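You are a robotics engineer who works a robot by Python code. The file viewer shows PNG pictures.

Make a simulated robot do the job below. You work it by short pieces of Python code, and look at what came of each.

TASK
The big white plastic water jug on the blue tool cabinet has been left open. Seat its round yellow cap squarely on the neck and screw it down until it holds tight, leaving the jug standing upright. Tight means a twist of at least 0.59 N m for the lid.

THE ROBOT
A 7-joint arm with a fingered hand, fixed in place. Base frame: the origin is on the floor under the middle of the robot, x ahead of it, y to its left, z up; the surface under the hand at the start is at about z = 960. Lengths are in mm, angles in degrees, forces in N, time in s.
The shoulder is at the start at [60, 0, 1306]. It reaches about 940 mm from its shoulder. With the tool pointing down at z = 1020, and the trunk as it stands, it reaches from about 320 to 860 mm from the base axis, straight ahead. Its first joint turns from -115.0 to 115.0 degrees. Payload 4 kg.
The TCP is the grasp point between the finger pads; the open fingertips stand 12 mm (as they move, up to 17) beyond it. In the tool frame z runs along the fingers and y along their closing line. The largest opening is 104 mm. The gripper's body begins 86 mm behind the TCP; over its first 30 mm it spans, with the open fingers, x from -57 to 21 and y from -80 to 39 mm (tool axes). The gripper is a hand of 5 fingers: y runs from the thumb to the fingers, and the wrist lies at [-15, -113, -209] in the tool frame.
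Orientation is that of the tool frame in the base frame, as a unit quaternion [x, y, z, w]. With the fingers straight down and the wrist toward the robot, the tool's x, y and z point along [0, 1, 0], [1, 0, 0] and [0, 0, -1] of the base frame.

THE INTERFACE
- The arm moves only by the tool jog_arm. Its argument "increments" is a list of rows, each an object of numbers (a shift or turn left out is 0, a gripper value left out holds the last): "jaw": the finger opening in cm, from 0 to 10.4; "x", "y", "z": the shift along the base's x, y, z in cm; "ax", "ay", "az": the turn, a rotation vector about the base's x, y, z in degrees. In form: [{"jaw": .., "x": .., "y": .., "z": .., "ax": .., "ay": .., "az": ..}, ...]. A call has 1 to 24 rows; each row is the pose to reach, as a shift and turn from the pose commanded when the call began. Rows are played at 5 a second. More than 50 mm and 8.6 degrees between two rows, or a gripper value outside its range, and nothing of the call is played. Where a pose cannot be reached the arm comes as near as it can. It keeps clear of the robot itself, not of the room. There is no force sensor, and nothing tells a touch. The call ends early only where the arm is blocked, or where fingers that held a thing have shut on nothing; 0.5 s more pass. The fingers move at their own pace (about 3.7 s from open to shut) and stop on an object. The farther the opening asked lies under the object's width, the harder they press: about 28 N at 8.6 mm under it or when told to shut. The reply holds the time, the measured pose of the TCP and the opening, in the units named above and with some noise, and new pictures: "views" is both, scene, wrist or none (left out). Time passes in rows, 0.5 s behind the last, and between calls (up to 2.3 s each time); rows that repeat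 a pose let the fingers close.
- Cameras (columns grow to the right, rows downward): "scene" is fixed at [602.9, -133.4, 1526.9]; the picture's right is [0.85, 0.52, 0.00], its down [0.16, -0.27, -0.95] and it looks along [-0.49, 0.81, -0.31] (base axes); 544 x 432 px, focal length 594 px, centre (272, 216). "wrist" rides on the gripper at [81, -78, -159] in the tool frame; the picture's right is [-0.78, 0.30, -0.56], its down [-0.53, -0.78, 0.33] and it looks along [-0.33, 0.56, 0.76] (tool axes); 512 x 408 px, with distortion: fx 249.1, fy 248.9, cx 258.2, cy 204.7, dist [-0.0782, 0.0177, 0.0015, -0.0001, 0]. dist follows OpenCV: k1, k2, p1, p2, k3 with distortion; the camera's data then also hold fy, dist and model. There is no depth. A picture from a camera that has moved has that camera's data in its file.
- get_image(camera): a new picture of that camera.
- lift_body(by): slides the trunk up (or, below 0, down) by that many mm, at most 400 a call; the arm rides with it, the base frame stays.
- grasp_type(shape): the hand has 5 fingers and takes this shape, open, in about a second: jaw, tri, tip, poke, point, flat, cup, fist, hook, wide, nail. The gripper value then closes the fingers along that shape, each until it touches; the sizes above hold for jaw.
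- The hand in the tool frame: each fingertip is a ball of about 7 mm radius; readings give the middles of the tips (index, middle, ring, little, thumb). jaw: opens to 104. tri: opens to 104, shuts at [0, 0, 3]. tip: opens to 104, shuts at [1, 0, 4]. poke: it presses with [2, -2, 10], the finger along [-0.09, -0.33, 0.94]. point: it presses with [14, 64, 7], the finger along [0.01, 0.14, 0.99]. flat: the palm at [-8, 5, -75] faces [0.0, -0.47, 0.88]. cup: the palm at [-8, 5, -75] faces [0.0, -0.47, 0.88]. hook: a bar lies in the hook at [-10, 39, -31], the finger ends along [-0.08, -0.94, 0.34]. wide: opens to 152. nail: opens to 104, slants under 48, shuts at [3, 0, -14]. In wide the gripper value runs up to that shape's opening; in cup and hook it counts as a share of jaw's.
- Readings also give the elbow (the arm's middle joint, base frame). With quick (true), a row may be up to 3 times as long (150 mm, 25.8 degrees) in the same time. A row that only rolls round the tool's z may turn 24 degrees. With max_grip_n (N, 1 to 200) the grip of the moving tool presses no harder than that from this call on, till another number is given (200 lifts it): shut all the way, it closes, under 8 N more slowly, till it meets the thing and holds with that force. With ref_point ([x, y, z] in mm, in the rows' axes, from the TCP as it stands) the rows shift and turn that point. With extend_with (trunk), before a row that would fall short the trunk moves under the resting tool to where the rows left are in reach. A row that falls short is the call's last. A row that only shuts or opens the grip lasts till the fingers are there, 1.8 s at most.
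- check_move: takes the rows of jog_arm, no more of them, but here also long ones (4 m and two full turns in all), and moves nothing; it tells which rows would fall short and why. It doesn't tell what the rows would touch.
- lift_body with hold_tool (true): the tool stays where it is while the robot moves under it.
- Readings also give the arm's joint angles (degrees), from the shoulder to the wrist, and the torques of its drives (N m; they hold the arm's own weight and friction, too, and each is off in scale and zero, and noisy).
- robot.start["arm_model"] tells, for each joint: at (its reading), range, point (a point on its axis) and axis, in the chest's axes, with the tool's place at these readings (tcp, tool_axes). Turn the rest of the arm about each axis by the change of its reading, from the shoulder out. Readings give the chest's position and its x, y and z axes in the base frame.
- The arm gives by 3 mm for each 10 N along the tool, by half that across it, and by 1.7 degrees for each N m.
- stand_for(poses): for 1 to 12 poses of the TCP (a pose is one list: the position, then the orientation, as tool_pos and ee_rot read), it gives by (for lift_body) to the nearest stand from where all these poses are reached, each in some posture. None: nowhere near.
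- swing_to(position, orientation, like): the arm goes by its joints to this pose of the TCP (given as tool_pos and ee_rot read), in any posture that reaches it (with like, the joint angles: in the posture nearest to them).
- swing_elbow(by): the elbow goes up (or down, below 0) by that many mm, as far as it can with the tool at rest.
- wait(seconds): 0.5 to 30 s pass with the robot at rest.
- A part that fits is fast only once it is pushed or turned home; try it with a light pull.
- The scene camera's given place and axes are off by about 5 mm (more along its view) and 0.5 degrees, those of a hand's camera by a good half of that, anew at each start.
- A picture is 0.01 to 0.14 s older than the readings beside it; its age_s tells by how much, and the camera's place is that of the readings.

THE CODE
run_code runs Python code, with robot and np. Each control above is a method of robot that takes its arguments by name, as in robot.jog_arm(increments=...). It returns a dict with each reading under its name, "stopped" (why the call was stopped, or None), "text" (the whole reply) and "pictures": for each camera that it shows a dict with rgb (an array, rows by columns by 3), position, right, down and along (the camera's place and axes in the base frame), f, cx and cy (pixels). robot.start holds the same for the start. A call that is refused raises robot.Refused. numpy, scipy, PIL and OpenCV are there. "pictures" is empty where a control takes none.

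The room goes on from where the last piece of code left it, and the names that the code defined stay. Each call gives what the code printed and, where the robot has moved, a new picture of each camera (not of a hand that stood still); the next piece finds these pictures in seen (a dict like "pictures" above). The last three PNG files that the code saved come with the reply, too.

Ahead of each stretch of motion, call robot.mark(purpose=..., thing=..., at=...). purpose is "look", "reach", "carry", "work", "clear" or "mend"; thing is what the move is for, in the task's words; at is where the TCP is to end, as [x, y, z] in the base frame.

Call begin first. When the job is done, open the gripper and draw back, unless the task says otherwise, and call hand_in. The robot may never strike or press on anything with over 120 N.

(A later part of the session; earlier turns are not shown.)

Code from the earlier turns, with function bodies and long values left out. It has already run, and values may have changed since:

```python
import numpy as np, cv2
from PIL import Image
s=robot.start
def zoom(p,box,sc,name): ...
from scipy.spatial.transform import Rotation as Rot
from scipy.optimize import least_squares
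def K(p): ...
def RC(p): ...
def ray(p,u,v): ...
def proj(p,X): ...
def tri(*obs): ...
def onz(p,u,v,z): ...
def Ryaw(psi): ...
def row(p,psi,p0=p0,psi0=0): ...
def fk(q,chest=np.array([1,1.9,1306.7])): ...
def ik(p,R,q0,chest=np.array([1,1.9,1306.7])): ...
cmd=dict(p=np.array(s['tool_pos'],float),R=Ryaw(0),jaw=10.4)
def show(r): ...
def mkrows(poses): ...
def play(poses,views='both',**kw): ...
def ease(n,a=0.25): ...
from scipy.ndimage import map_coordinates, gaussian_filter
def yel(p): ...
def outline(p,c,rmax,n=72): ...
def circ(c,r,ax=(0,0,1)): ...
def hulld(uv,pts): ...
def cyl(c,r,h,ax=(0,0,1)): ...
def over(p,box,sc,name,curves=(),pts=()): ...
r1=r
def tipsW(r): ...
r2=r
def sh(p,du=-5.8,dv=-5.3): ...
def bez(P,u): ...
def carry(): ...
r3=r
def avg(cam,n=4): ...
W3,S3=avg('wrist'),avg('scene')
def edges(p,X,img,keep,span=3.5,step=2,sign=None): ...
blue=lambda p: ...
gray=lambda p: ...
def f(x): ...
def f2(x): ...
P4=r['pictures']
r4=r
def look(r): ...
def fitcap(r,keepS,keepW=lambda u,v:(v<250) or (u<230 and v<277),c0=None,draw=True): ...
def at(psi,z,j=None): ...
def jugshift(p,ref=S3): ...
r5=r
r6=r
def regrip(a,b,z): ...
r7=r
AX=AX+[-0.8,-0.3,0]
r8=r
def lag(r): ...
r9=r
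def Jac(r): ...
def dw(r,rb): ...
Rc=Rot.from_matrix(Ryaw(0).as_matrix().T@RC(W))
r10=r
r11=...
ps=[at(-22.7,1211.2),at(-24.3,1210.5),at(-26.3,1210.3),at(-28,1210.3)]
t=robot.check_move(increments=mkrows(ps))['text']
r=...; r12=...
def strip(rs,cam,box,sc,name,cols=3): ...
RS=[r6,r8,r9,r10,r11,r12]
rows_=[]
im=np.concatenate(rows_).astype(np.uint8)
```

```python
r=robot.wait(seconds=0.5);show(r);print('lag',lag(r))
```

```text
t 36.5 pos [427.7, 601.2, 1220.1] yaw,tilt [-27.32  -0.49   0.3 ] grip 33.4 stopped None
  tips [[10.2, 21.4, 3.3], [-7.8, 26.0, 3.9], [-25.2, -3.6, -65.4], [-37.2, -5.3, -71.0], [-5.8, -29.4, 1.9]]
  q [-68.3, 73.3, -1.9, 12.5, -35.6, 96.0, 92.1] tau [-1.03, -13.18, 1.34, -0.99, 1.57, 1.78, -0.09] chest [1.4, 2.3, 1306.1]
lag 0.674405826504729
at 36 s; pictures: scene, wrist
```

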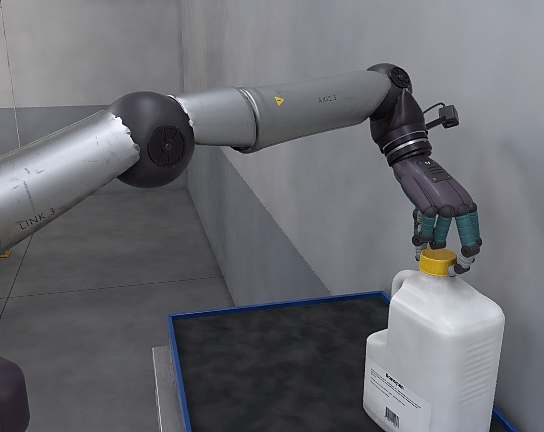

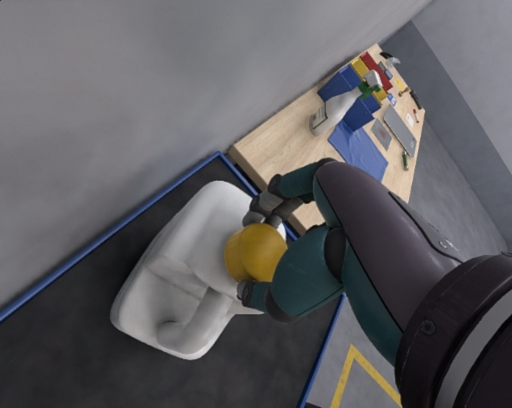

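```python
robot.mark(purpose='reach',thing='yellow cap',at=[413,605,1221])
ps=[at(-27,1215),at(-26,1219.5),at(-26,1219.5,6.6)]
AX=AX+[-1.3,-2.2,0]
for u in ease(13,.15):
    ps.append((np.r_[AX[:2]+u*np.array([-6.,5.]),1219.5+28*u],Ryaw(-26+91*u),8.0))
r=play(ps,views='both');r13=r
r=robot.grasp_type(shape='jaw');show(r);r14=r
print('cmd',cmd['p']);jugshift(r13['pictures']['scene'])
x14=fitcap(r14,lambda u,v:True,keepW=lambda u,v:u<262 or v<250,c0=np.array([420.,599,1230]))
```

```text
t 41.0 pos [413.3, 603.1, 1248.7] yaw,tilt [64.93  0.19 -0.31] grip 78.1 stopped None
  tips [[9.6, 46.3, 4.5], [-9.1, 47.2, 3.7], [-25.1, -7.7, -55.4], [-36.0, -10.1, -61.4], [-0.5, -48.4, 2.9]]
  q [-40.2, 48.9, 34.2, 60.2, -30.5, 40.9, 7.8] tau [0.11, -20.41, 3.58, -7.97, 0.0, -0.68, 0.06] chest [1.5, 3.8, 1306.0]
t 41.9 pos [413.6, 603.0, 1248.4] yaw,tilt [64.93  0.19 -0.31] grip 103.8 stopped None
  tips [[6.2, 58.7, 3.4], [-10.6, 58.9, 4.8], [-27.9, 50.9, 1.7], [-43.4, 47.4, -13.6], [0.1, -60.1, 1.9]]
  q [-40.1, 49.0, 34.2, 60.2, -30.4, 41.0, 7.8] tau [-0.36, -21.03, 3.31, -7.66, -0.14, -0.89, 0.08] chest [1.6, 3.9, 1306.0]
cmd [ 413.58  605.47 1247.5 ]
jug shift px [(-4.2, -0.8, 0.65), (-4.4, -0.6, 0.8), (-0.4, -0.2, 0.98), (-2.4, 2.8, 0.98)]
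cap top [ 420.22  597.36 1230.51] r,h [22.97 21.19] tilt [-0.13 -0.27] res 0.10429426476225956 in tool [-8.4 -2.2 17.9]
at 42 s; pictures: scene, wrist, a.png, b.png
```

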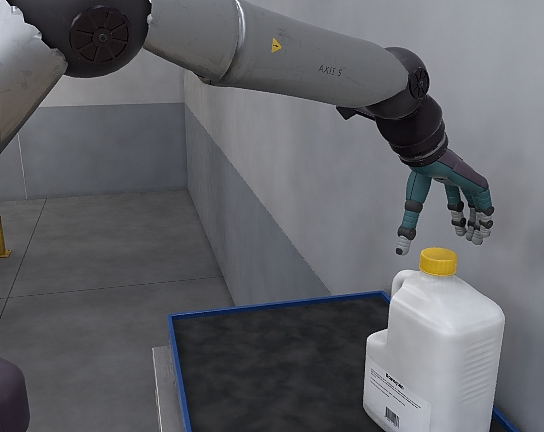

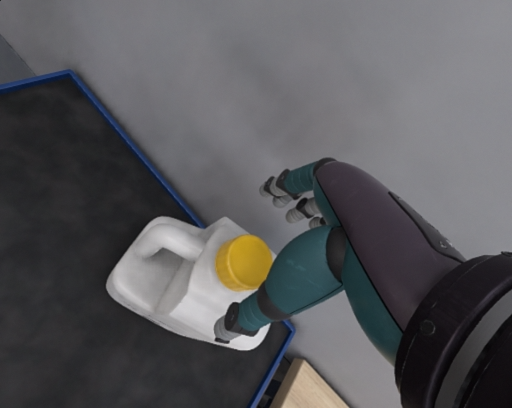

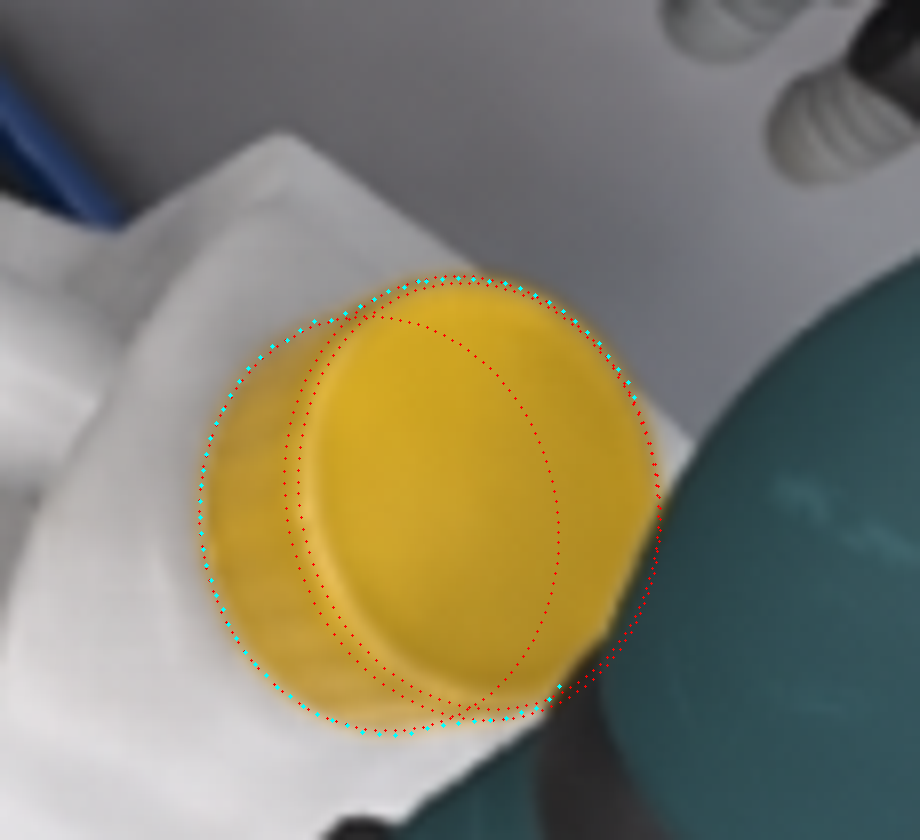

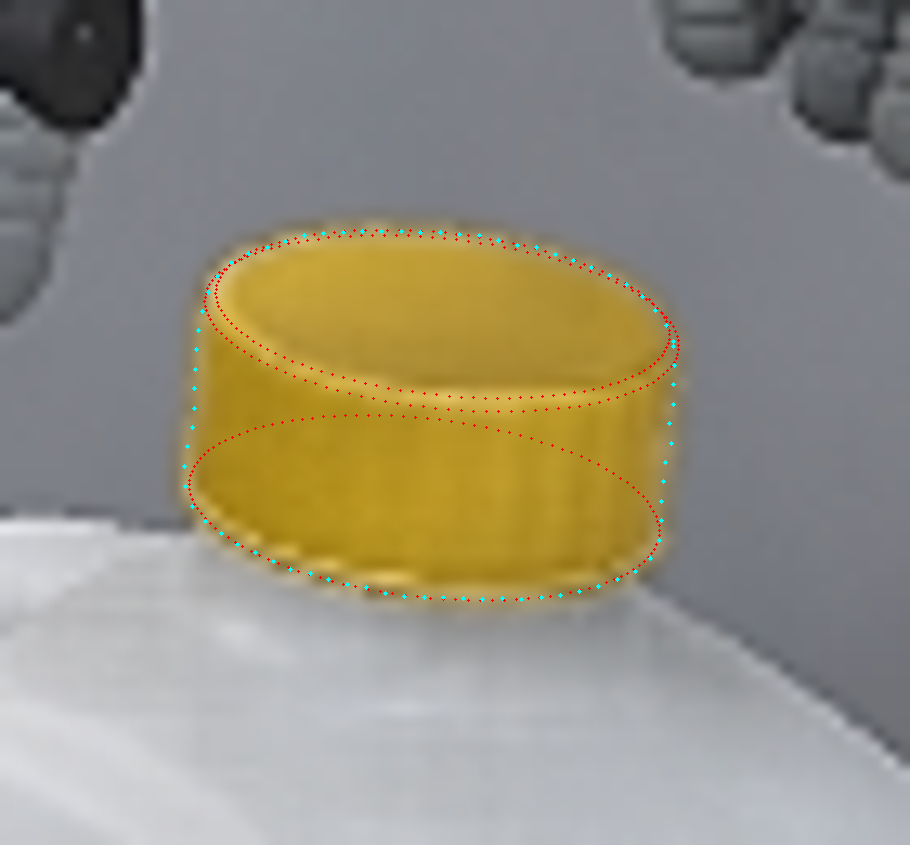

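```python
def Yg(r):
    P,Q,pts,axs=fk(np.array(r['joint angles']));up=np.array([0,0,1.])
    sh_,el,wr=pts[1],pts[3],pts[5]
    cols=[]
    def col(X,n):return np.array([np.dot(axs[i],np.cross((X-pts[i])/1000,up)) if i<n else 0 for i in range(7)])
    cols=[col(el,3),col(wr,4)]+[np.array([np.dot(axs[i],np.cross(Q[:,k],up)) for i in range(7)]) for k in range(3)]
    return np.c_[np.array(cols).T,np.eye(7)]
sig=np.array([.5,.7,.5,.4,.1,.1,.035])
free=[s,r1,r3,r7,r13,r14]
A=np.concatenate([Yg(r_)/sig[:,None] for r_ in free]+[np.c_[np.zeros((7,5)),np.diag(1/(2*sig))]]);b=np.r_[np.concatenate([np.array(r_['joint torques'])/sig for r_ in free]),np.zeros(7)]
th=np.linalg.lstsq(A,b,rcond=None)[0];print(th)
def wrench(r,c=(0,-2,3)):
    d=np.array(r['joint torques'])-Yg(r)@th;R=Rot.from_quat(r['ee_rot']).as_matrix()
    P,Q,pts,axs=fk(np.array(r['joint angles']));P=P+Q@np.array(c,float)
    J=np.c_[np.cross(axs,(P-pts)/1000)@R,axs@R]
    A=np.r_[J/sig[:,None],np.eye(6)[3:5]/np.array([.2,.1])[:,None]]
    w=np.linalg.lstsq(A,np.r_[d/sig,0,0],rcond=None)[0];return w,np.sqrt(np.linalg.inv(A.T@A)[5,5]).round(2),d
for n,r_ in zip('s r1 r3 r7 r13 r14 r4 r5 r6 r8 r9 r10 r11 r12'.split(),free+[r4,r5,r6,r8,r9,r10,r11,r12]):print(n,*wrench(r_))
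robot.mark(purpose='reach',thing='yellow cap',at=[413.3,602.5,1223])
pa=cmd['p'].copy();tgt=pa+[-0.3,-0.5,-25]
ps=[(pa+(tgt-pa)*u,Ryaw(65),6.2) for u in ease(6)]+[(tgt,Ryaw(65),0.0)]
r=play(ps);r15=r;print('cmd',cmd['p'],'lag',lag(r),*wrench(r,(-8,-2,3)))
jugshift(r['pictures']['scene']);look(r)
```

```text
[29.49 22.93  0.07  0.91  0.4  -0.26  0.48  0.07  0.2  -0.02  0.07  0.05]
s [ 0.23  0.11  0.22 -0.03 -0.    0.02] 0.07 [-0.06  0.16 -0.06  0.05 -0.05 -0.03  0.02]
r1 [-0.43 -1.02 -0.81 -0.01  0.01  0.01] 0.07 [-0.4  -0.32 -0.04  0.35  0.05  0.   -0.  ]
r3 [-0.15 -0.17 -0.21 -0.04 -0.01  0.08] 0.07 [ 0.58 -0.51 -0.14  0.2   0.01 -0.11  0.05]
r7 [ 0.07  0.26 -0.01  0.02  0.01 -0.05] 0.07 [-0.5   0.38  0.09 -0.3   0.05  0.05 -0.03]
r13 [-0.21 -0.57 -0.28  0.05  0.03 -0.04] 0.08 [ 0.4   0.51  0.22 -0.28  0.04  0.16 -0.03]
r14 [-0.16  0.35  0.16 -0.01 -0.03  0.01] 0.08 [-0.07 -0.09 -0.05  0.03 -0.1  -0.05 -0.01]
r4 [1.37 0.97 7.28 0.05 0.01 0.02] 0.07 [-1.42  4.95 -1.66  1.97 -0.38  0.58  0.02]
r5 [-1.98 -3.34  6.39 -0.12 -0.04  0.07] 0.07 [ 0.37  3.99 -1.6   4.1   0.01  1.38 -0.13]
r6 [-4.51 -1.42  7.01 -0.05 -0.01  0.1 ] 0.07 [-0.21  5.5   0.2   3.69  0.95  1.25 -0.18]
r8 [-2.4  -3.19  4.8  -0.03 -0.02  0.11] 0.07 [-0.38  4.   -0.35  3.07  0.53  1.15 -0.1 ]
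r9 [-2.94 -2.49  4.8   0.07 -0.    0.29] 0.07 [-0.71  3.92  0.82  2.37  1.1   0.97  0.04]
r10 [-0.64 -2.71 15.63 -0.04 -0.01  0.38] 0.07 [-1.42 11.2   2.    6.04  2.23  0.67  0.1 ]
r11 [-0.8  -3.03 14.85  0.07 -0.    0.61] 0.07 [-1.31 10.44  2.08  5.5   2.41  0.69  0.28]
r12 [-5.92 -2.48 16.29  0.2  -0.    0.38] 0.07 [-0.66 11.63  2.17  6.69  2.66  1.72 -0.11]
t 45.5 pos [413.4, 601.6, 1223.1] yaw,tilt [64.93  0.19 -0.31] grip 33.4 stopped None
  tips [[6.4, 20.0, 3.6], [-11.8, 27.3, 3.6], [-28.2, 21.5, 0.5], [-42.9, 38.9, -11.5], [0.8, -25.8, 3.2]]
  q [-39.5, 50.7, 34.8, 62.2, -33.1, 38.0, 9.6] tau [1.15, -21.47, 2.58, -8.39, -0.44, -0.98, 0.12] chest [1.3, 4.0, 1306.1]
cmd [ 413.28  604.97 1222.5 ] lag -0.07004646685656948 [-2.12  1.03 -0.3   0.   -0.01  0.15] 0.08 [ 1.44 -0.39 -0.98 -0.89 -0.39 -0.15  0.03]
jug shift px [(-4.2, -0.8, 0.65), (-4.4, -0.6, 0.8), (-0.4, -0.2, 0.98), (-2.4, 2.8, 0.98)]
at 45 s; pictures: scene, wrist, a.png, b.png
```

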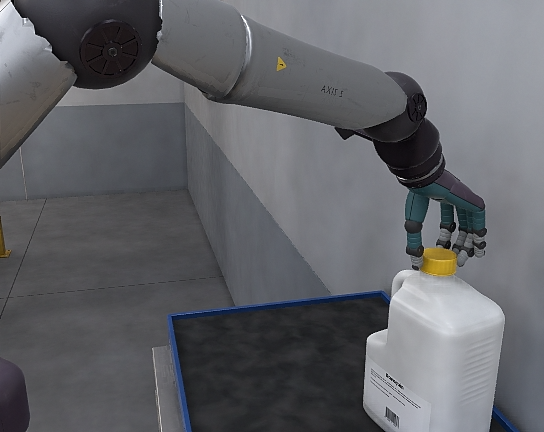

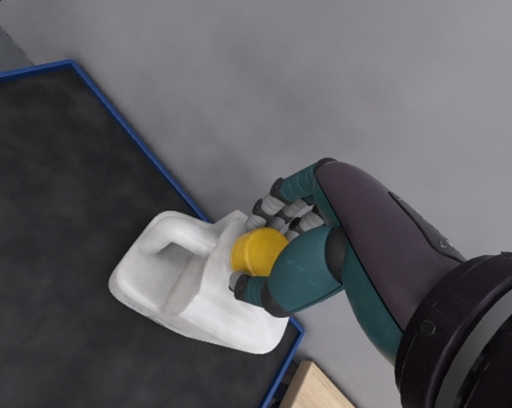

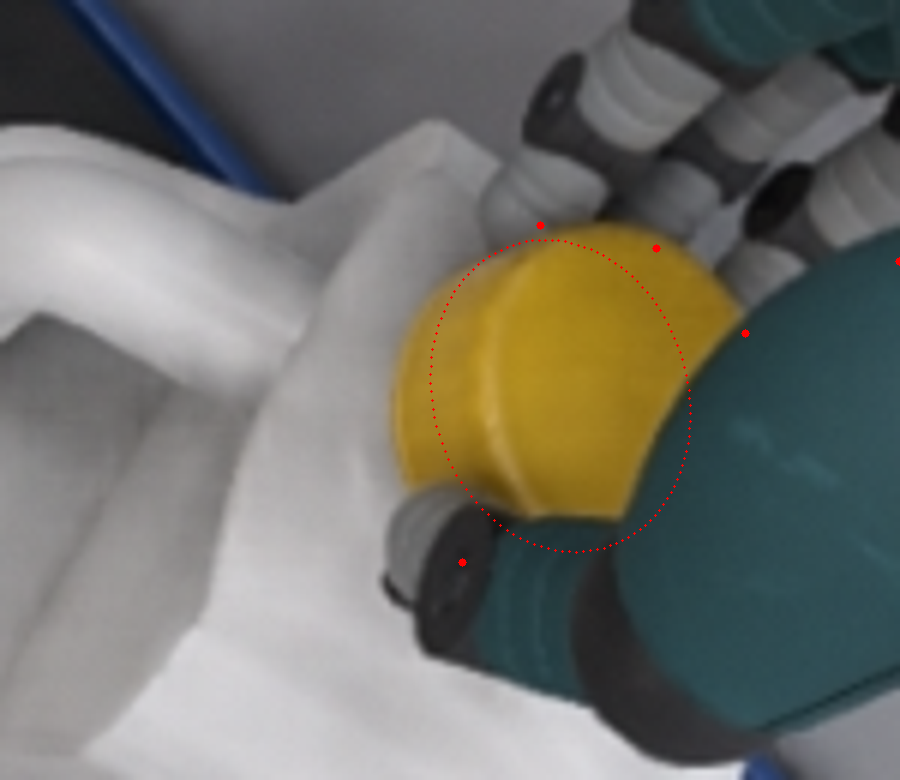

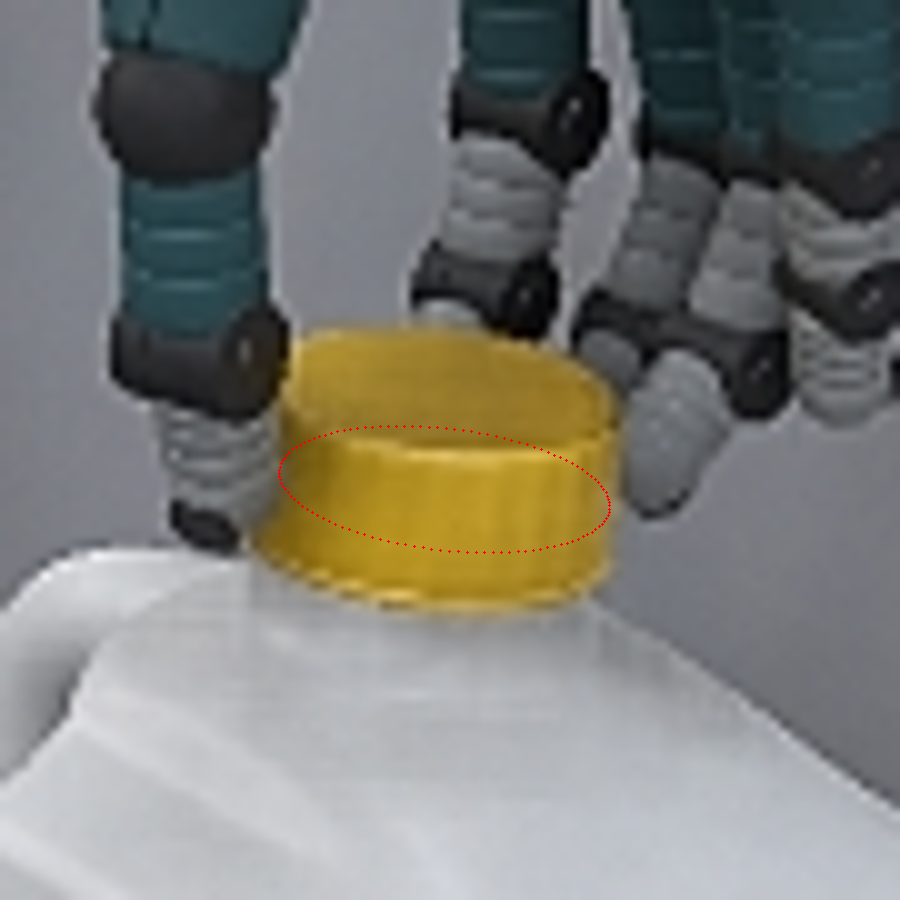

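```python
OFF=np.array([-8.4,-1.6,0]);AX=cmd['p']+Ryaw(65).apply(OFF)
def rep(r):
    print('cmd',cmd['p'],'lag',round(lag(r),2),'cam lag',(Rot.from_matrix(RC(r['pictures']['wrist']))*Rc.inv()*cmd['R'].inv()).as_rotvec(degrees=True)[2].round(2),'wrench',*wrench(r,(-8.4,-1.6,3))[:2])
    jugshift(r['pictures']['scene']);look(r)
robot.mark(purpose='work',thing='yellow cap',at=list(at(57,1221)[0]))
r=play([at(65,1219),at(65,1214.5),at(64.5,1211),at(63,1210.5),at(61,1210.5),at(59,1210.5),at(57.5,1210.5)]);r16=r;rep(r)
```

```text
t 47.4 pos [412.7, 605.3, 1221.2] yaw,tilt [57.95 -0.06  0.22] grip 32.8 stopped None
  tips [[6.4, 19.0, 2.8], [-10.3, 27.5, 3.3], [-26.7, 23.0, 0.1], [-43.9, 40.1, -12.0], [-2.7, -27.6, 2.9]]
  q [-43.7, 49.3, 28.7, 63.0, -34.7, 36.6, 19.8] tau [1.71, -11.3, -1.34, -2.01, -0.57, 0.54, 0.17] chest [0.2, 1.1, 1305.1]
cmd [ 414.    605.83 1210.5 ] lag 0.45 cam lag 0.48 wrench [-2.94  3.14 16.44 -0.11 -0.06  0.34] 0.08
jug shift px [(-4.2, -0.8, 0.65), (-4.4, -0.6, 0.8), (-0.4, -0.2, 0.98), (-2.4, 2.6, 0.98)]
at 47 s; pictures: scene, wrist, a.png, b.png
```

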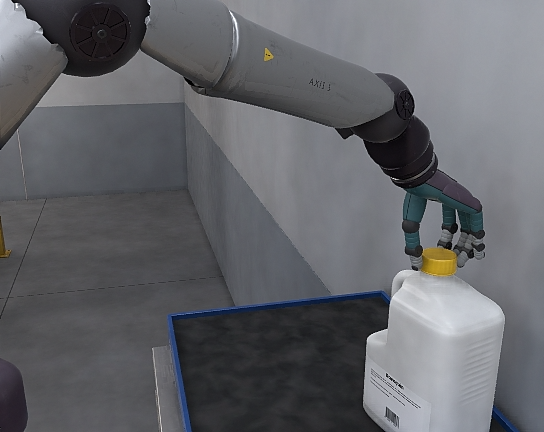

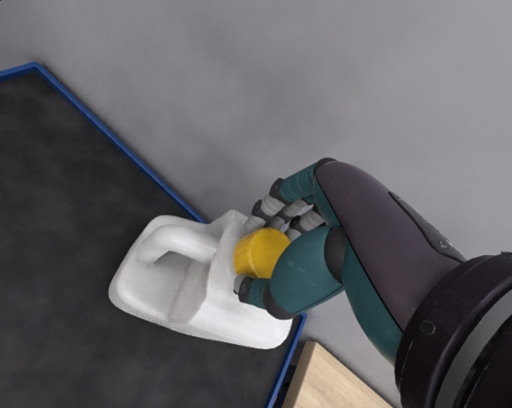

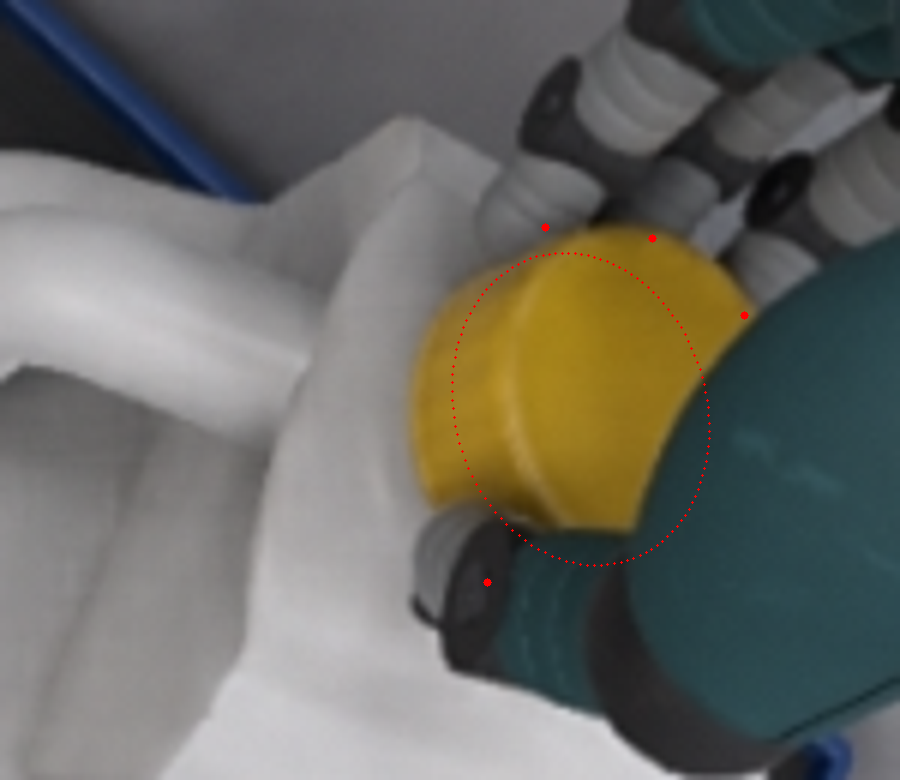

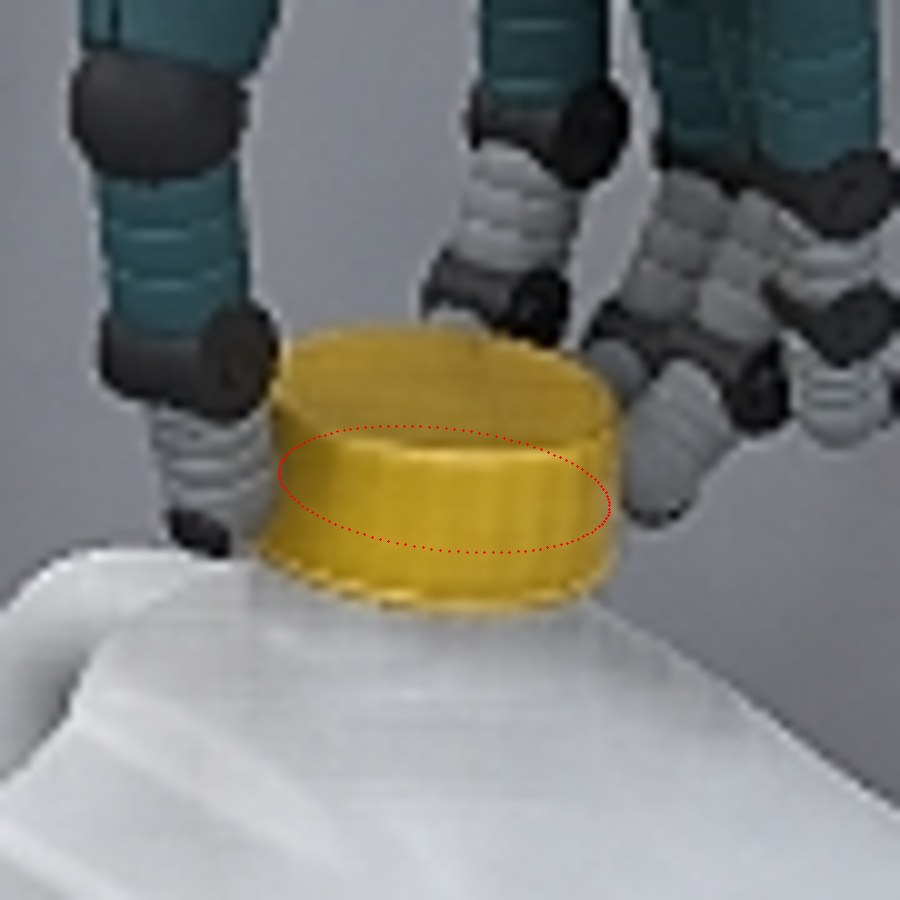

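```python
robot.mark(purpose='work',thing='yellow cap',at=list(at(50,1221)[0]))
r=play([at(56,1209.8),at(54,1209.2),at(52,1209),at(50.5,1209)]);r17=r;rep(r)
```

```text
t 48.8 pos [412.2, 607.7, 1221.2] yaw,tilt [51.72 -0.3   0.5 ] grip 32.0 stopped None
  tips [[5.5, 17.5, 3.1], [-9.7, 25.4, 4.1], [-26.7, 25.2, 0.2], [-43.9, 40.1, -12.0], [-4.9, -27.3, 2.5]]
  q [-47.6, 48.4, 23.5, 63.0, -36.1, 37.1, 28.8] tau [2.51, -10.27, -2.32, -1.39, -0.4, 1.0, 0.41] chest [0.0, 1.2, 1305.1]
cmd [ 414.76  606.54 1209.  ] lag 1.22 cam lag 1.14 wrench [-3.42  2.63 17.64 -0.13 -0.04  0.67] 0.07
jug shift px [(-4.2, -0.8, 0.64), (-4.4, -0.6, 0.8), (-0.4, -0.2, 0.98), (-2.4, 2.6, 0.98)]
at 49 s; pictures: scene, wrist, a.png, b.png
```

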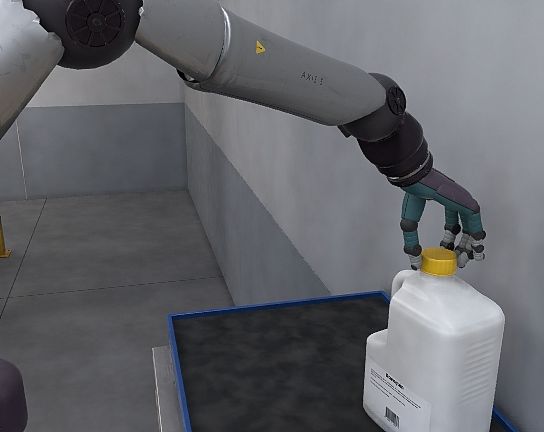

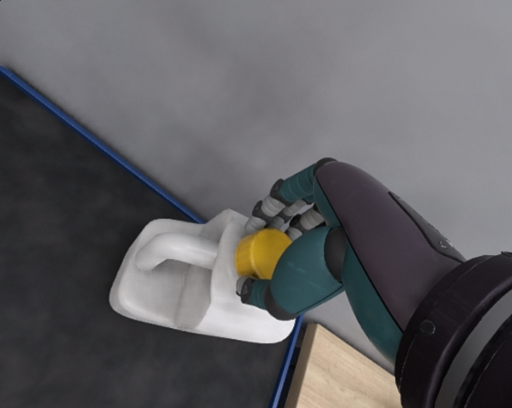

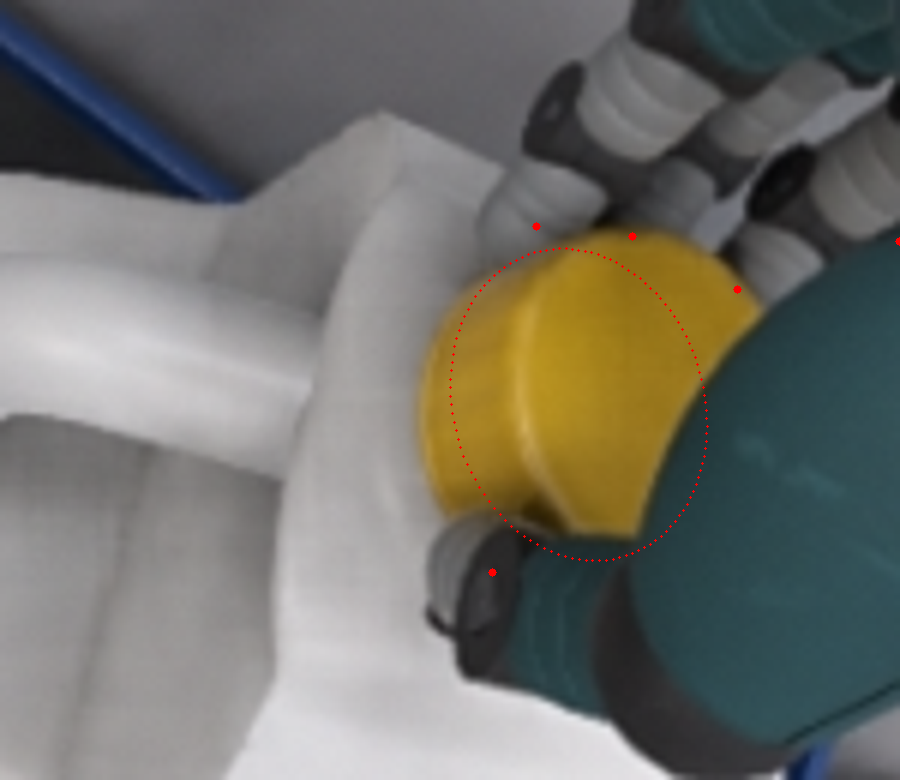

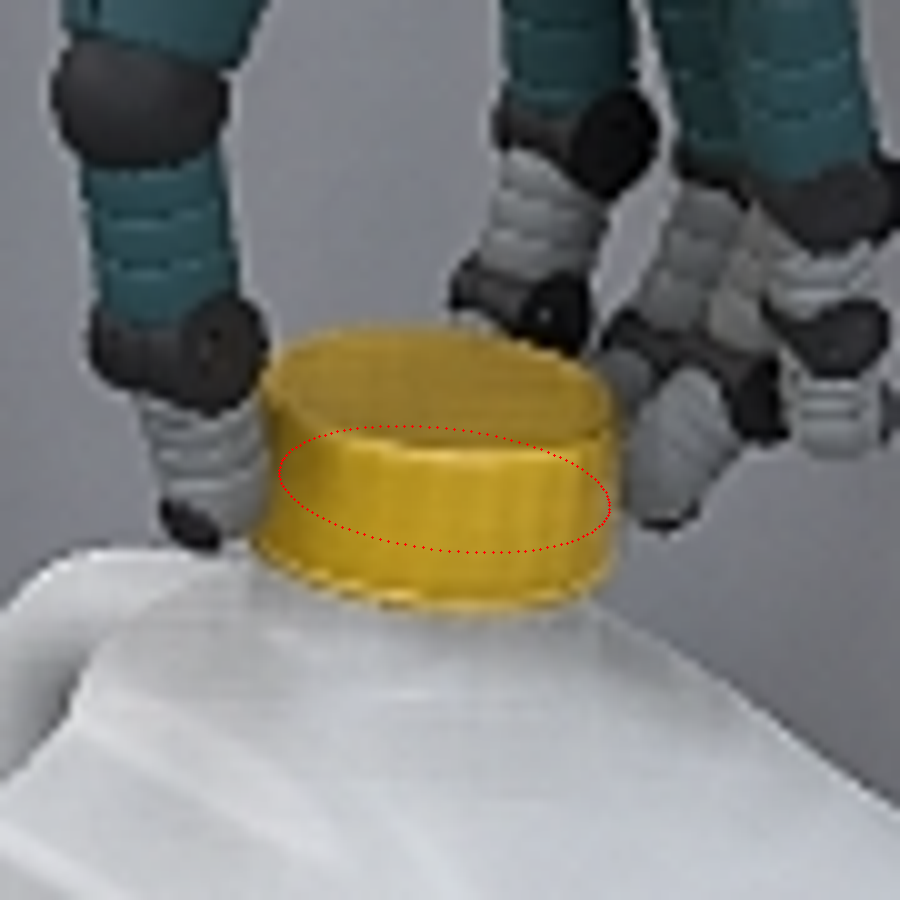

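```python
robot.mark(purpose='work',thing='yellow cap',at=list(at(46.5,1221)[0]))
r=play([at(49.5,1208),at(48,1207.3),at(46.5,1207)]);r18=r;rep(r)
# cap's ribs in the fixed camera
rows_=[]
for r_ in [r9,r10,r11,r12,r13,r15,r16,r17,r18]:
    Sp=sh(r_['pictures']['scene'],-5.3,-5.0);t_=np.radians(np.arange(225,345,.25));dz=np.arange(4,18,.5)
    X=np.array([[x14[0]+23.2*np.cos(t),x14[1]+23.2*np.sin(t),x14[2]-d] for d in dz for t in t_]);uv=proj(Sp,X)
    a=map_coordinates(gray(Sp),[uv[:,1],uv[:,0]],order=3).reshape(len(dz),len(t_)).mean(0);a=a-gaussian_filter(a,24)
    rows_.append(np.tile(np.clip(128+a*30,0,255),(30,1)));rows_.append(np.zeros((2,len(t_))))
im=np.concatenate(rows_).astype(np.uint8);Image.fromarray(im).resize((im.shape[1]*2,im.shape[0]*2)).save('c.png')
```

```text
t 50.0 pos [414.8, 610.0, 1215.2] yaw,tilt [46.93 -0.66  0.73] grip 18.6 stopped None
  tips [[4.0, 7.1, 0.7], [-10.8, 17.9, 3.0], [-27.3, 19.0, -0.5], [-43.9, 40.1, -12.0], [13.9, 5.2, -5.0]]
  q [-50.4, 48.1, 19.5, 63.4, -37.5, 36.8, 35.8] tau [2.35, -13.82, -1.61, -1.75, -0.34, 2.16, -0.1] chest [1.0, 3.9, 1305.8]
cmd [ 415.23  606.91 1207.  ] lag 0.43 cam lag 0.47 wrench [-5.62 -6.46  9.88 -0.03 -0.03  0.15] 0.07
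jug shift px [(-6.6, 0.8, 0.53), (-6.2, 1.4, 0.76), (-1.0, 0.8, 0.98), (-4.0, 5.6, 0.98)]
at 50 s; pictures: scene, wrist, a.png, b.png, c.png
```

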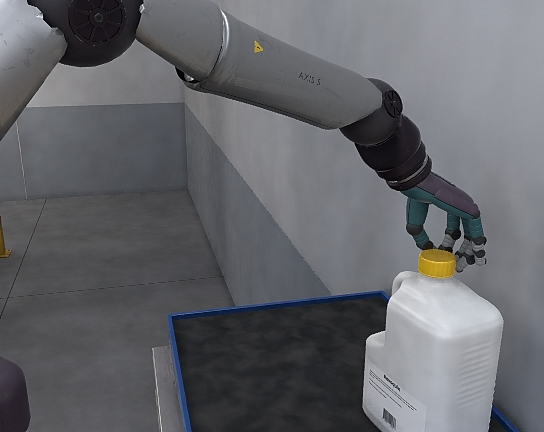

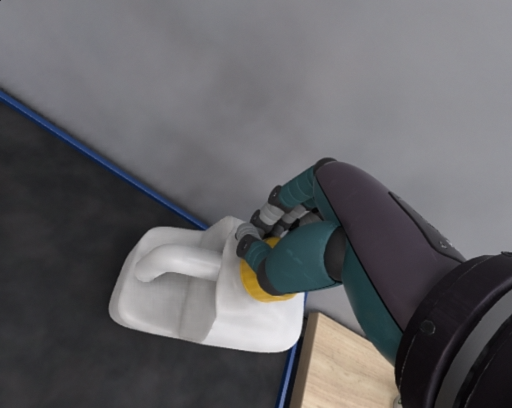

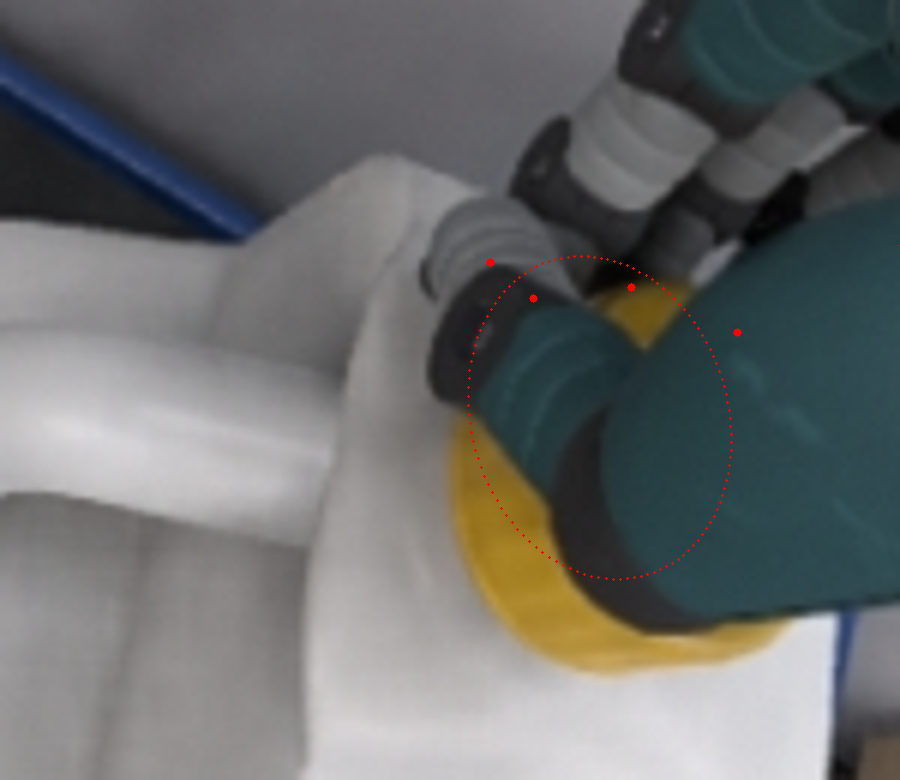

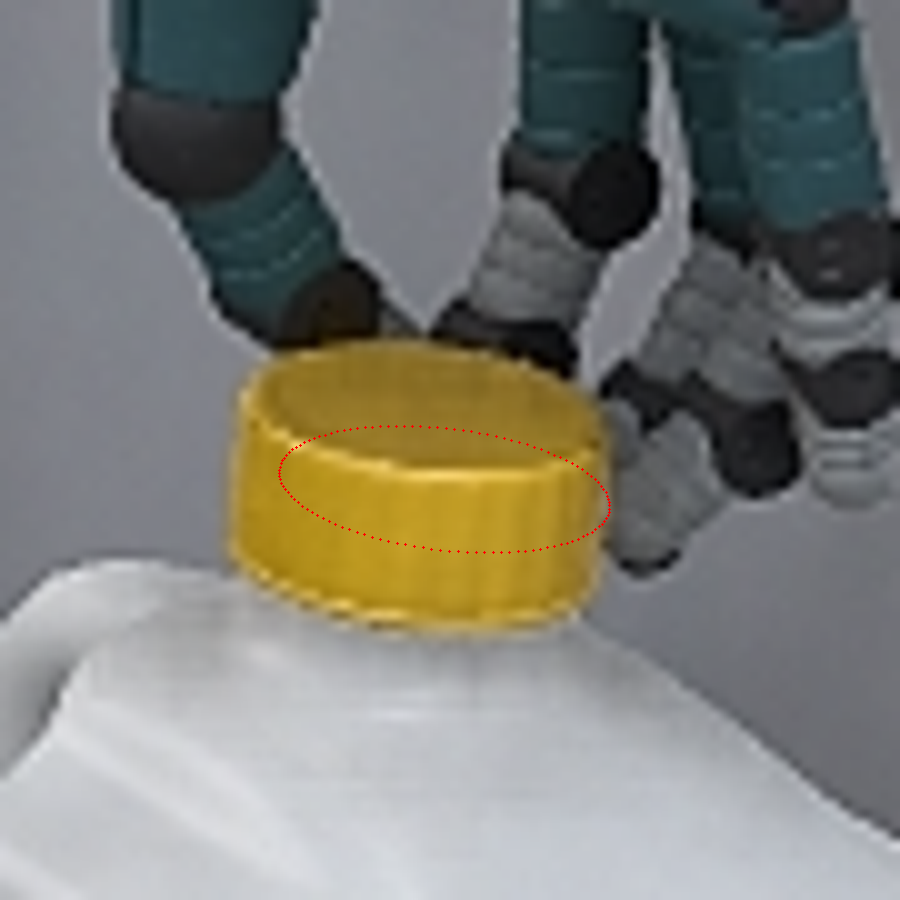

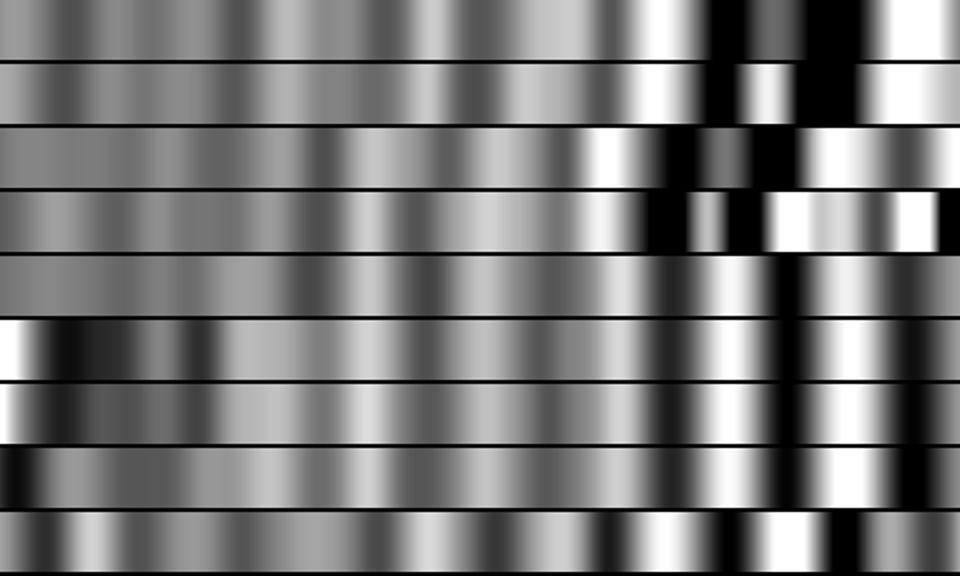

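```python
pa=cmd['p'].copy();Rr=cmd['R'];away=Rr.apply([0.8,0.6,0])
robot.mark(purpose='clear',thing='yellow cap',at=list(pa+away*11+[0,0,60]))
ps=[(pa+away*a+[0,0,dz],Rr,j) for a,dz,j in [(3,4,2.2),(6,9,2.2),(9,15,2.2),(11,23,2.2),(11,33,2.2),(11,44,2.6),(11,54,7.5),(11,60,7.5)]]
r=play(ps);r19=r
jugshift(r['pictures']['scene'])
x19=fitcap(r19,lambda u,v:True,keepW=lambda u,v:u<225 or v<255,c0=np.array([419.5,593,1230.4]))
```

```text
t 52.2 pos [415.0, 614.4, 1268.1] yaw,tilt [46.57  0.06  0.15] grip 74.1 stopped None
  tips [[6.4, 44.2, 4.0], [-11.6, 44.4, 3.9], [-26.4, 45.0, 1.1], [-43.0, 45.2, -12.9], [0.6, -46.3, 2.8]]
  q [-50.7, 46.9, 21.7, 56.4, -34.6, 45.6, 31.5] tau [-0.72, -21.53, 1.92, -8.3, -0.35, -0.65, 0.09] chest [1.4, 3.7, 1305.7]
jug shift px [(-7.2, 1.6, 0.58), (-7.0, 2.2, 0.79), (-2.6, 1.6, 0.98), (-4.6, 5.4, 0.98)]
cap top [ 420.03  589.68 1229.24] r,h [22.63 19.48] tilt [ 1.   -4.06] res 0.17179875005160739 in tool [-20.75 -14.54  38.79]
at 52 s; pictures: scene, wrist, a.png, b.png
```

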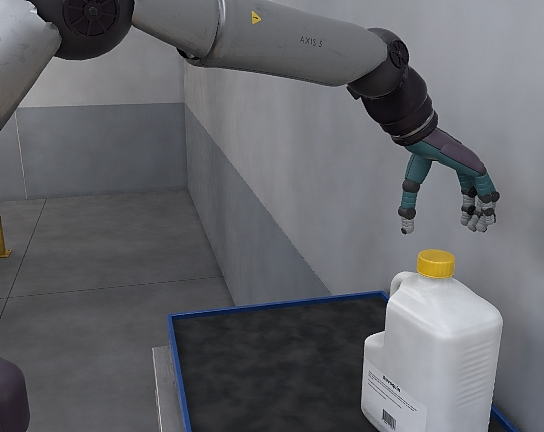

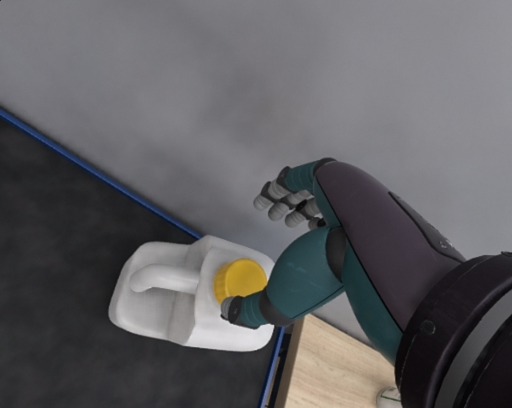

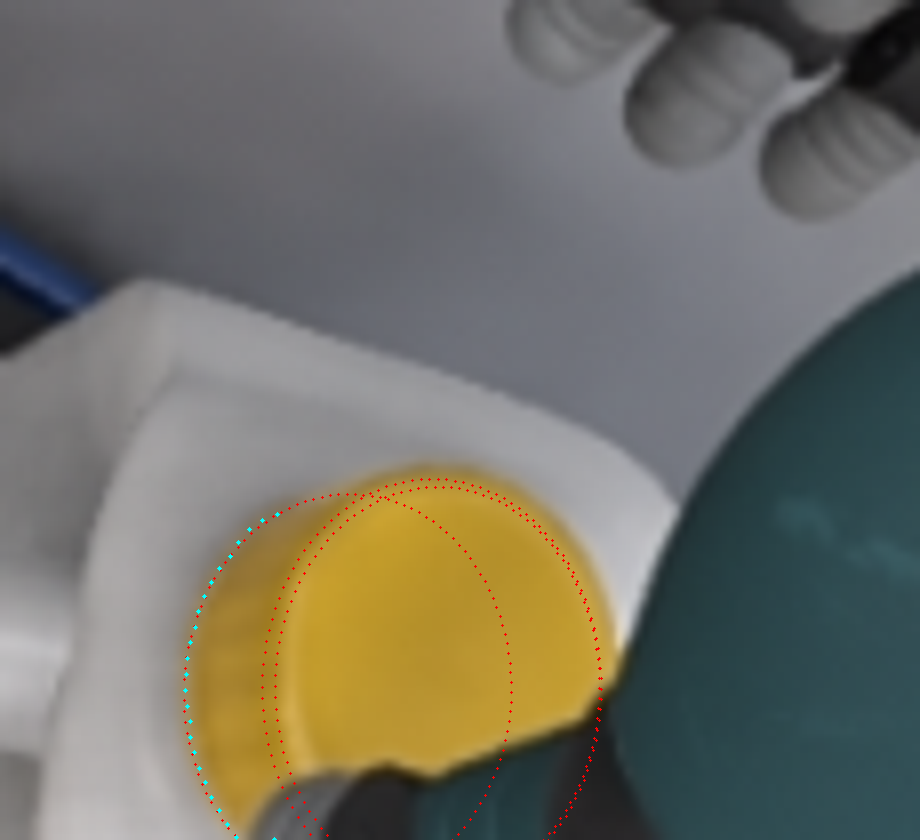

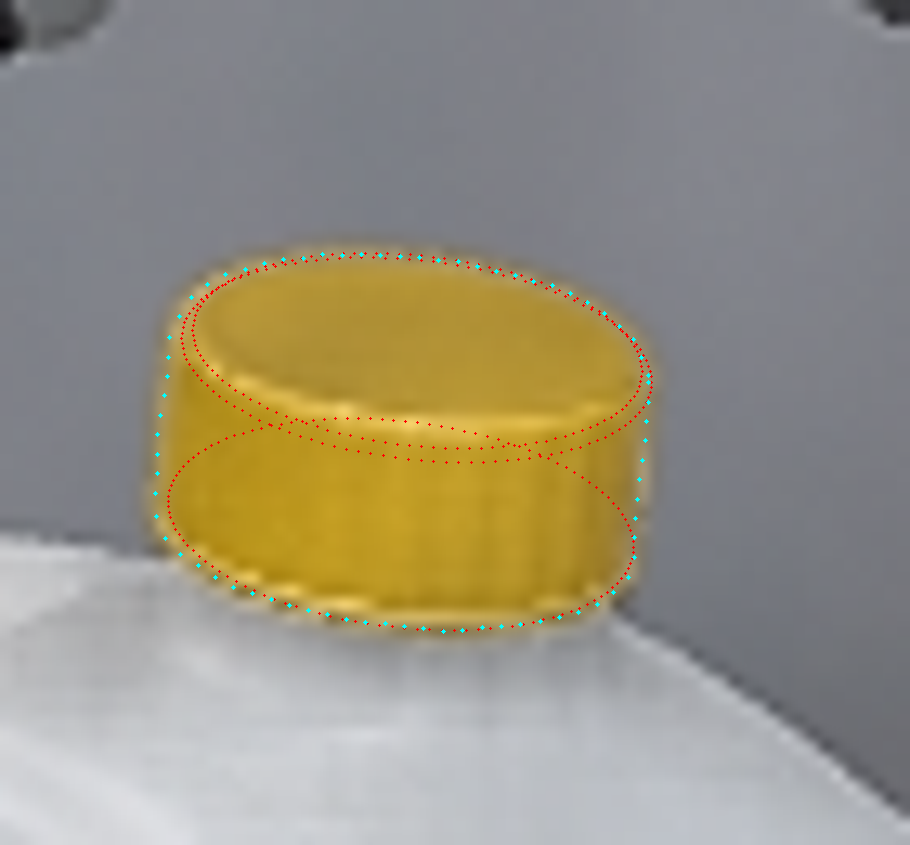

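```python
S19=avg('scene',8)
def scenefit(p,c0,keep=lambda u,v:True):
    Sp=sh(p,-5.3,-5.0);x=np.r_[c0[:2],23.2,21.2,0,0]
    for it in range(3):
        C=lambda x:cyl(np.r_[x[:2],c0[2]],x[2],x[3],[x[4],x[5],1])
        e=edges(Sp,C(x),yel(Sp),keep,sign=-1,step=1.);x=least_squares(lambda x:np.r_[hulld(proj(Sp,C(x)),e),(x[3]-21.2)*3],x,loss='cauchy',f_scale=.3).x
    return x
def rib(p,c):
    Sp=sh(p,-5.3,-5.0);t_=np.arange(255,345,.25);dz=np.arange(4,18,.5)
    X=np.array([[c[0]+23.2*np.cos(t),c[1]+23.2*np.sin(t),1230.5-d] for d in dz for t in np.radians(t_)]);uv=proj(Sp,X)
    a=map_coordinates(gray(Sp),[uv[:,1],uv[:,0]],order=3).reshape(len(dz),len(t_)).mean(0);a=(a-gaussian_filter(a,24))*np.hanning(len(a))
    z=(a*np.exp(2j*np.pi*t_/15)).sum();return round(np.degrees(np.angle(z))/24,2),round(abs(z))
xa=scenefit(r13['pictures']['scene'],[420.2,597.4,1230.5]);xb=scenefit(S19,[419,592,1230.5])
print(xa[:4],np.degrees(xa[4:]),rib(r13['pictures']['scene'],xa));print(xb[:4],np.degrees(xb[4:]),rib(S19,xb))
for r_ in (r15,r16,r17):print(rib(r_['pictures']['scene'],xa))
# jug pose from the label, lying on its front face
n=np.array([-np.sin(np.radians(28.5)),-np.cos(np.radians(28.5)),0]);f0=np.array([421.6,602,0])+n*51
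Sr=sh(S3,-5.3,-5.0);uu,vv=np.meshgrid(np.arange(371,432,.5),np.arange(362,426,.5));m=(vv>355+(uu-366)*.62)&(vv<402+(uu-366)*.8);uu,vv=uu[m],vv[m]
D=(RC(Sr)@np.array([(uu-Sr['cx'])/Sr['f'],(vv-Sr['cy'])/Sr['f'],np.ones(len(uu))])).T;XL=Sr['position']+D*(((f0-Sr['position'])@n)/(D@n))[:,None]
hp=lambda p:gaussian_filter(gray(p),1.)-gaussian_filter(gray(p),5)
I0=map_coordinates(hp(S3),[vv,uu],order=1)
x0=scenefit(P4['scene'],[421.8,601,1233.8],lambda u,v:u<434 or u>454 or (v>268 and (u<437 or u>448)));print(x0)
def jugrot(p,c):
    H=hp(p);best=[]
    for a in np.arange(-12,2,.1):
        X=Rot.from_euler('z',a,degrees=True).apply(XL-np.r_[x0[:2],0])+np.r_[c[:2],0];uv=proj(Sr,X)
        best.append((np.corrcoef(I0,map_coordinates(H,[uv[:,1],uv[:,0]],order=1,mode='nearest'))[0,1],a))
    return np.round(max(best),2)
print(jugrot(r13['pictures']['scene'],xa),jugrot(S19,xb))
im=np.concatenate([S3['rgb'][235:432,350:520],S19['rgb'][235:432,350:520]],1);Image.fromarray(im).resize((1360,788),Image.BICUBIC).save('a.png')
```

```text
[420.13 597.29  23.08  21.2 ] [-0.11  0.06] (np.float64(1.53), 239)
[419.49 589.1   23.12  21.18] [-0.21  0.04] (np.float64(-0.64), 277)
(np.float64(1.23), 232)
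(np.float64(1.41), 240)
(np.float64(1.25), 234)
[421.57 600.15  23.02  21.19   0.01   0.  ]
[ 0.75 -4.2 ] [ 0.67 -5.  ]
at 52 s; pictures: a.png
```

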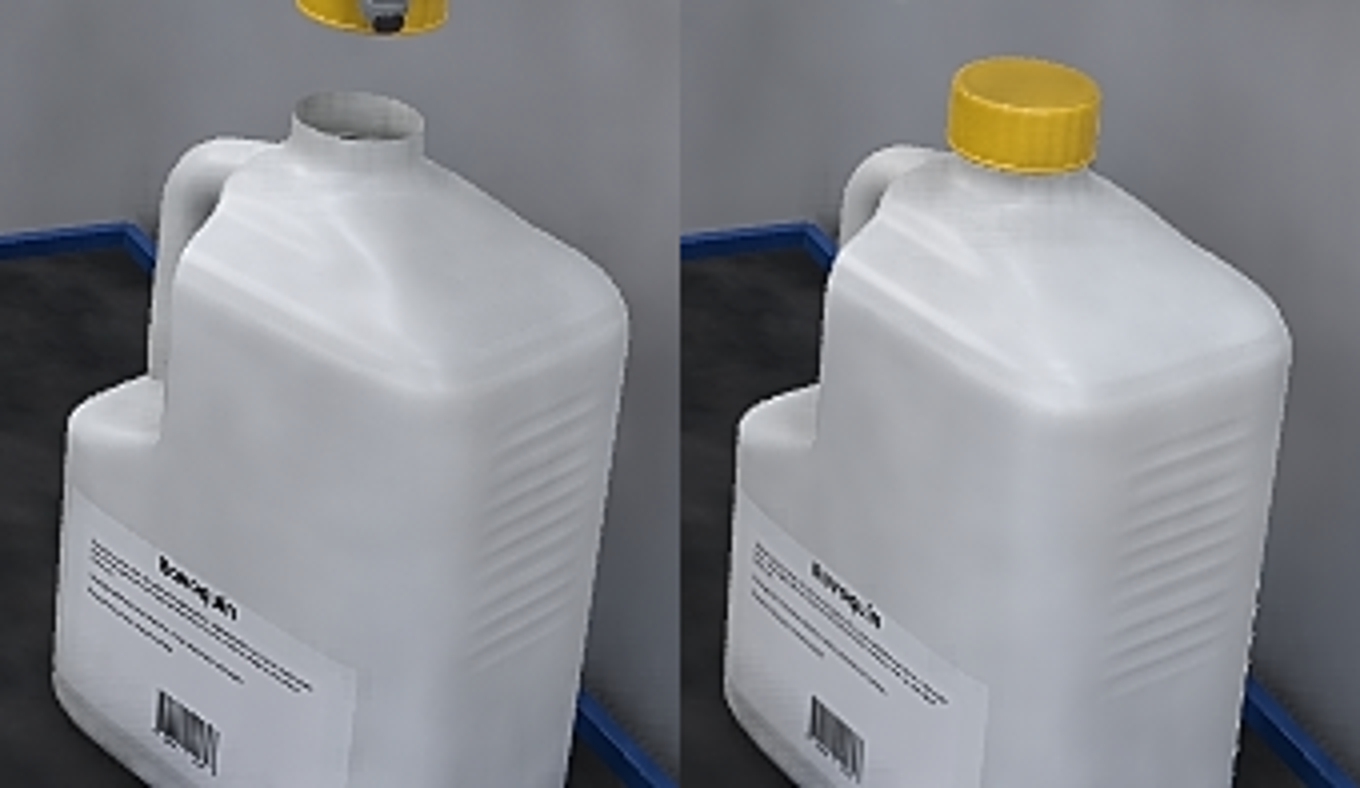

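```python
pa=cmd['p'].copy();tgt=np.array([335,535,1345.])
robot.mark(purpose='clear',thing='yellow cap',at=list(tgt))
r=play([(bez([pa,pa+[-20,-20,50],tgt],u),cmd['R'],10.4) for u in ease(7)])
Sf=avg('scene');xf=scenefit(Sf,[419.5,589,1230.5]);print(xf[:4],np.degrees(xf[4:]),rib(Sf,xf));jugshift(Sf)
```

```text
t 54.2 pos [336.3, 532.1, 1345.0] yaw,tilt [46.57 -0.08  0.21] grip 102.3 stopped None
  tips [[6.6, 57.7, 3.1], [-11.3, 59.0, 3.7], [-27.4, 59.9, 0.9], [-41.6, 55.6, -18.3], [-0.7, -59.1, 1.5]]
  q [-48.1, 25.1, 23.5, 78.1, -30.7, 46.1, 35.2] tau [-0.19, -15.85, 1.72, -8.1, -0.31, -0.59, 0.06] chest [0.7, 3.5, 1305.5]
[419.46 589.13  23.12  21.2 ] [-0.28 -0.11] (np.float64(-0.6), 273)
jug shift px [(-7.2, 1.6, 0.58), (-7.0, 2.2, 0.79), (-2.6, 1.6, 0.98), (-4.8, 5.2, 0.97)]
at 54 s; pictures: scene, wrist
```

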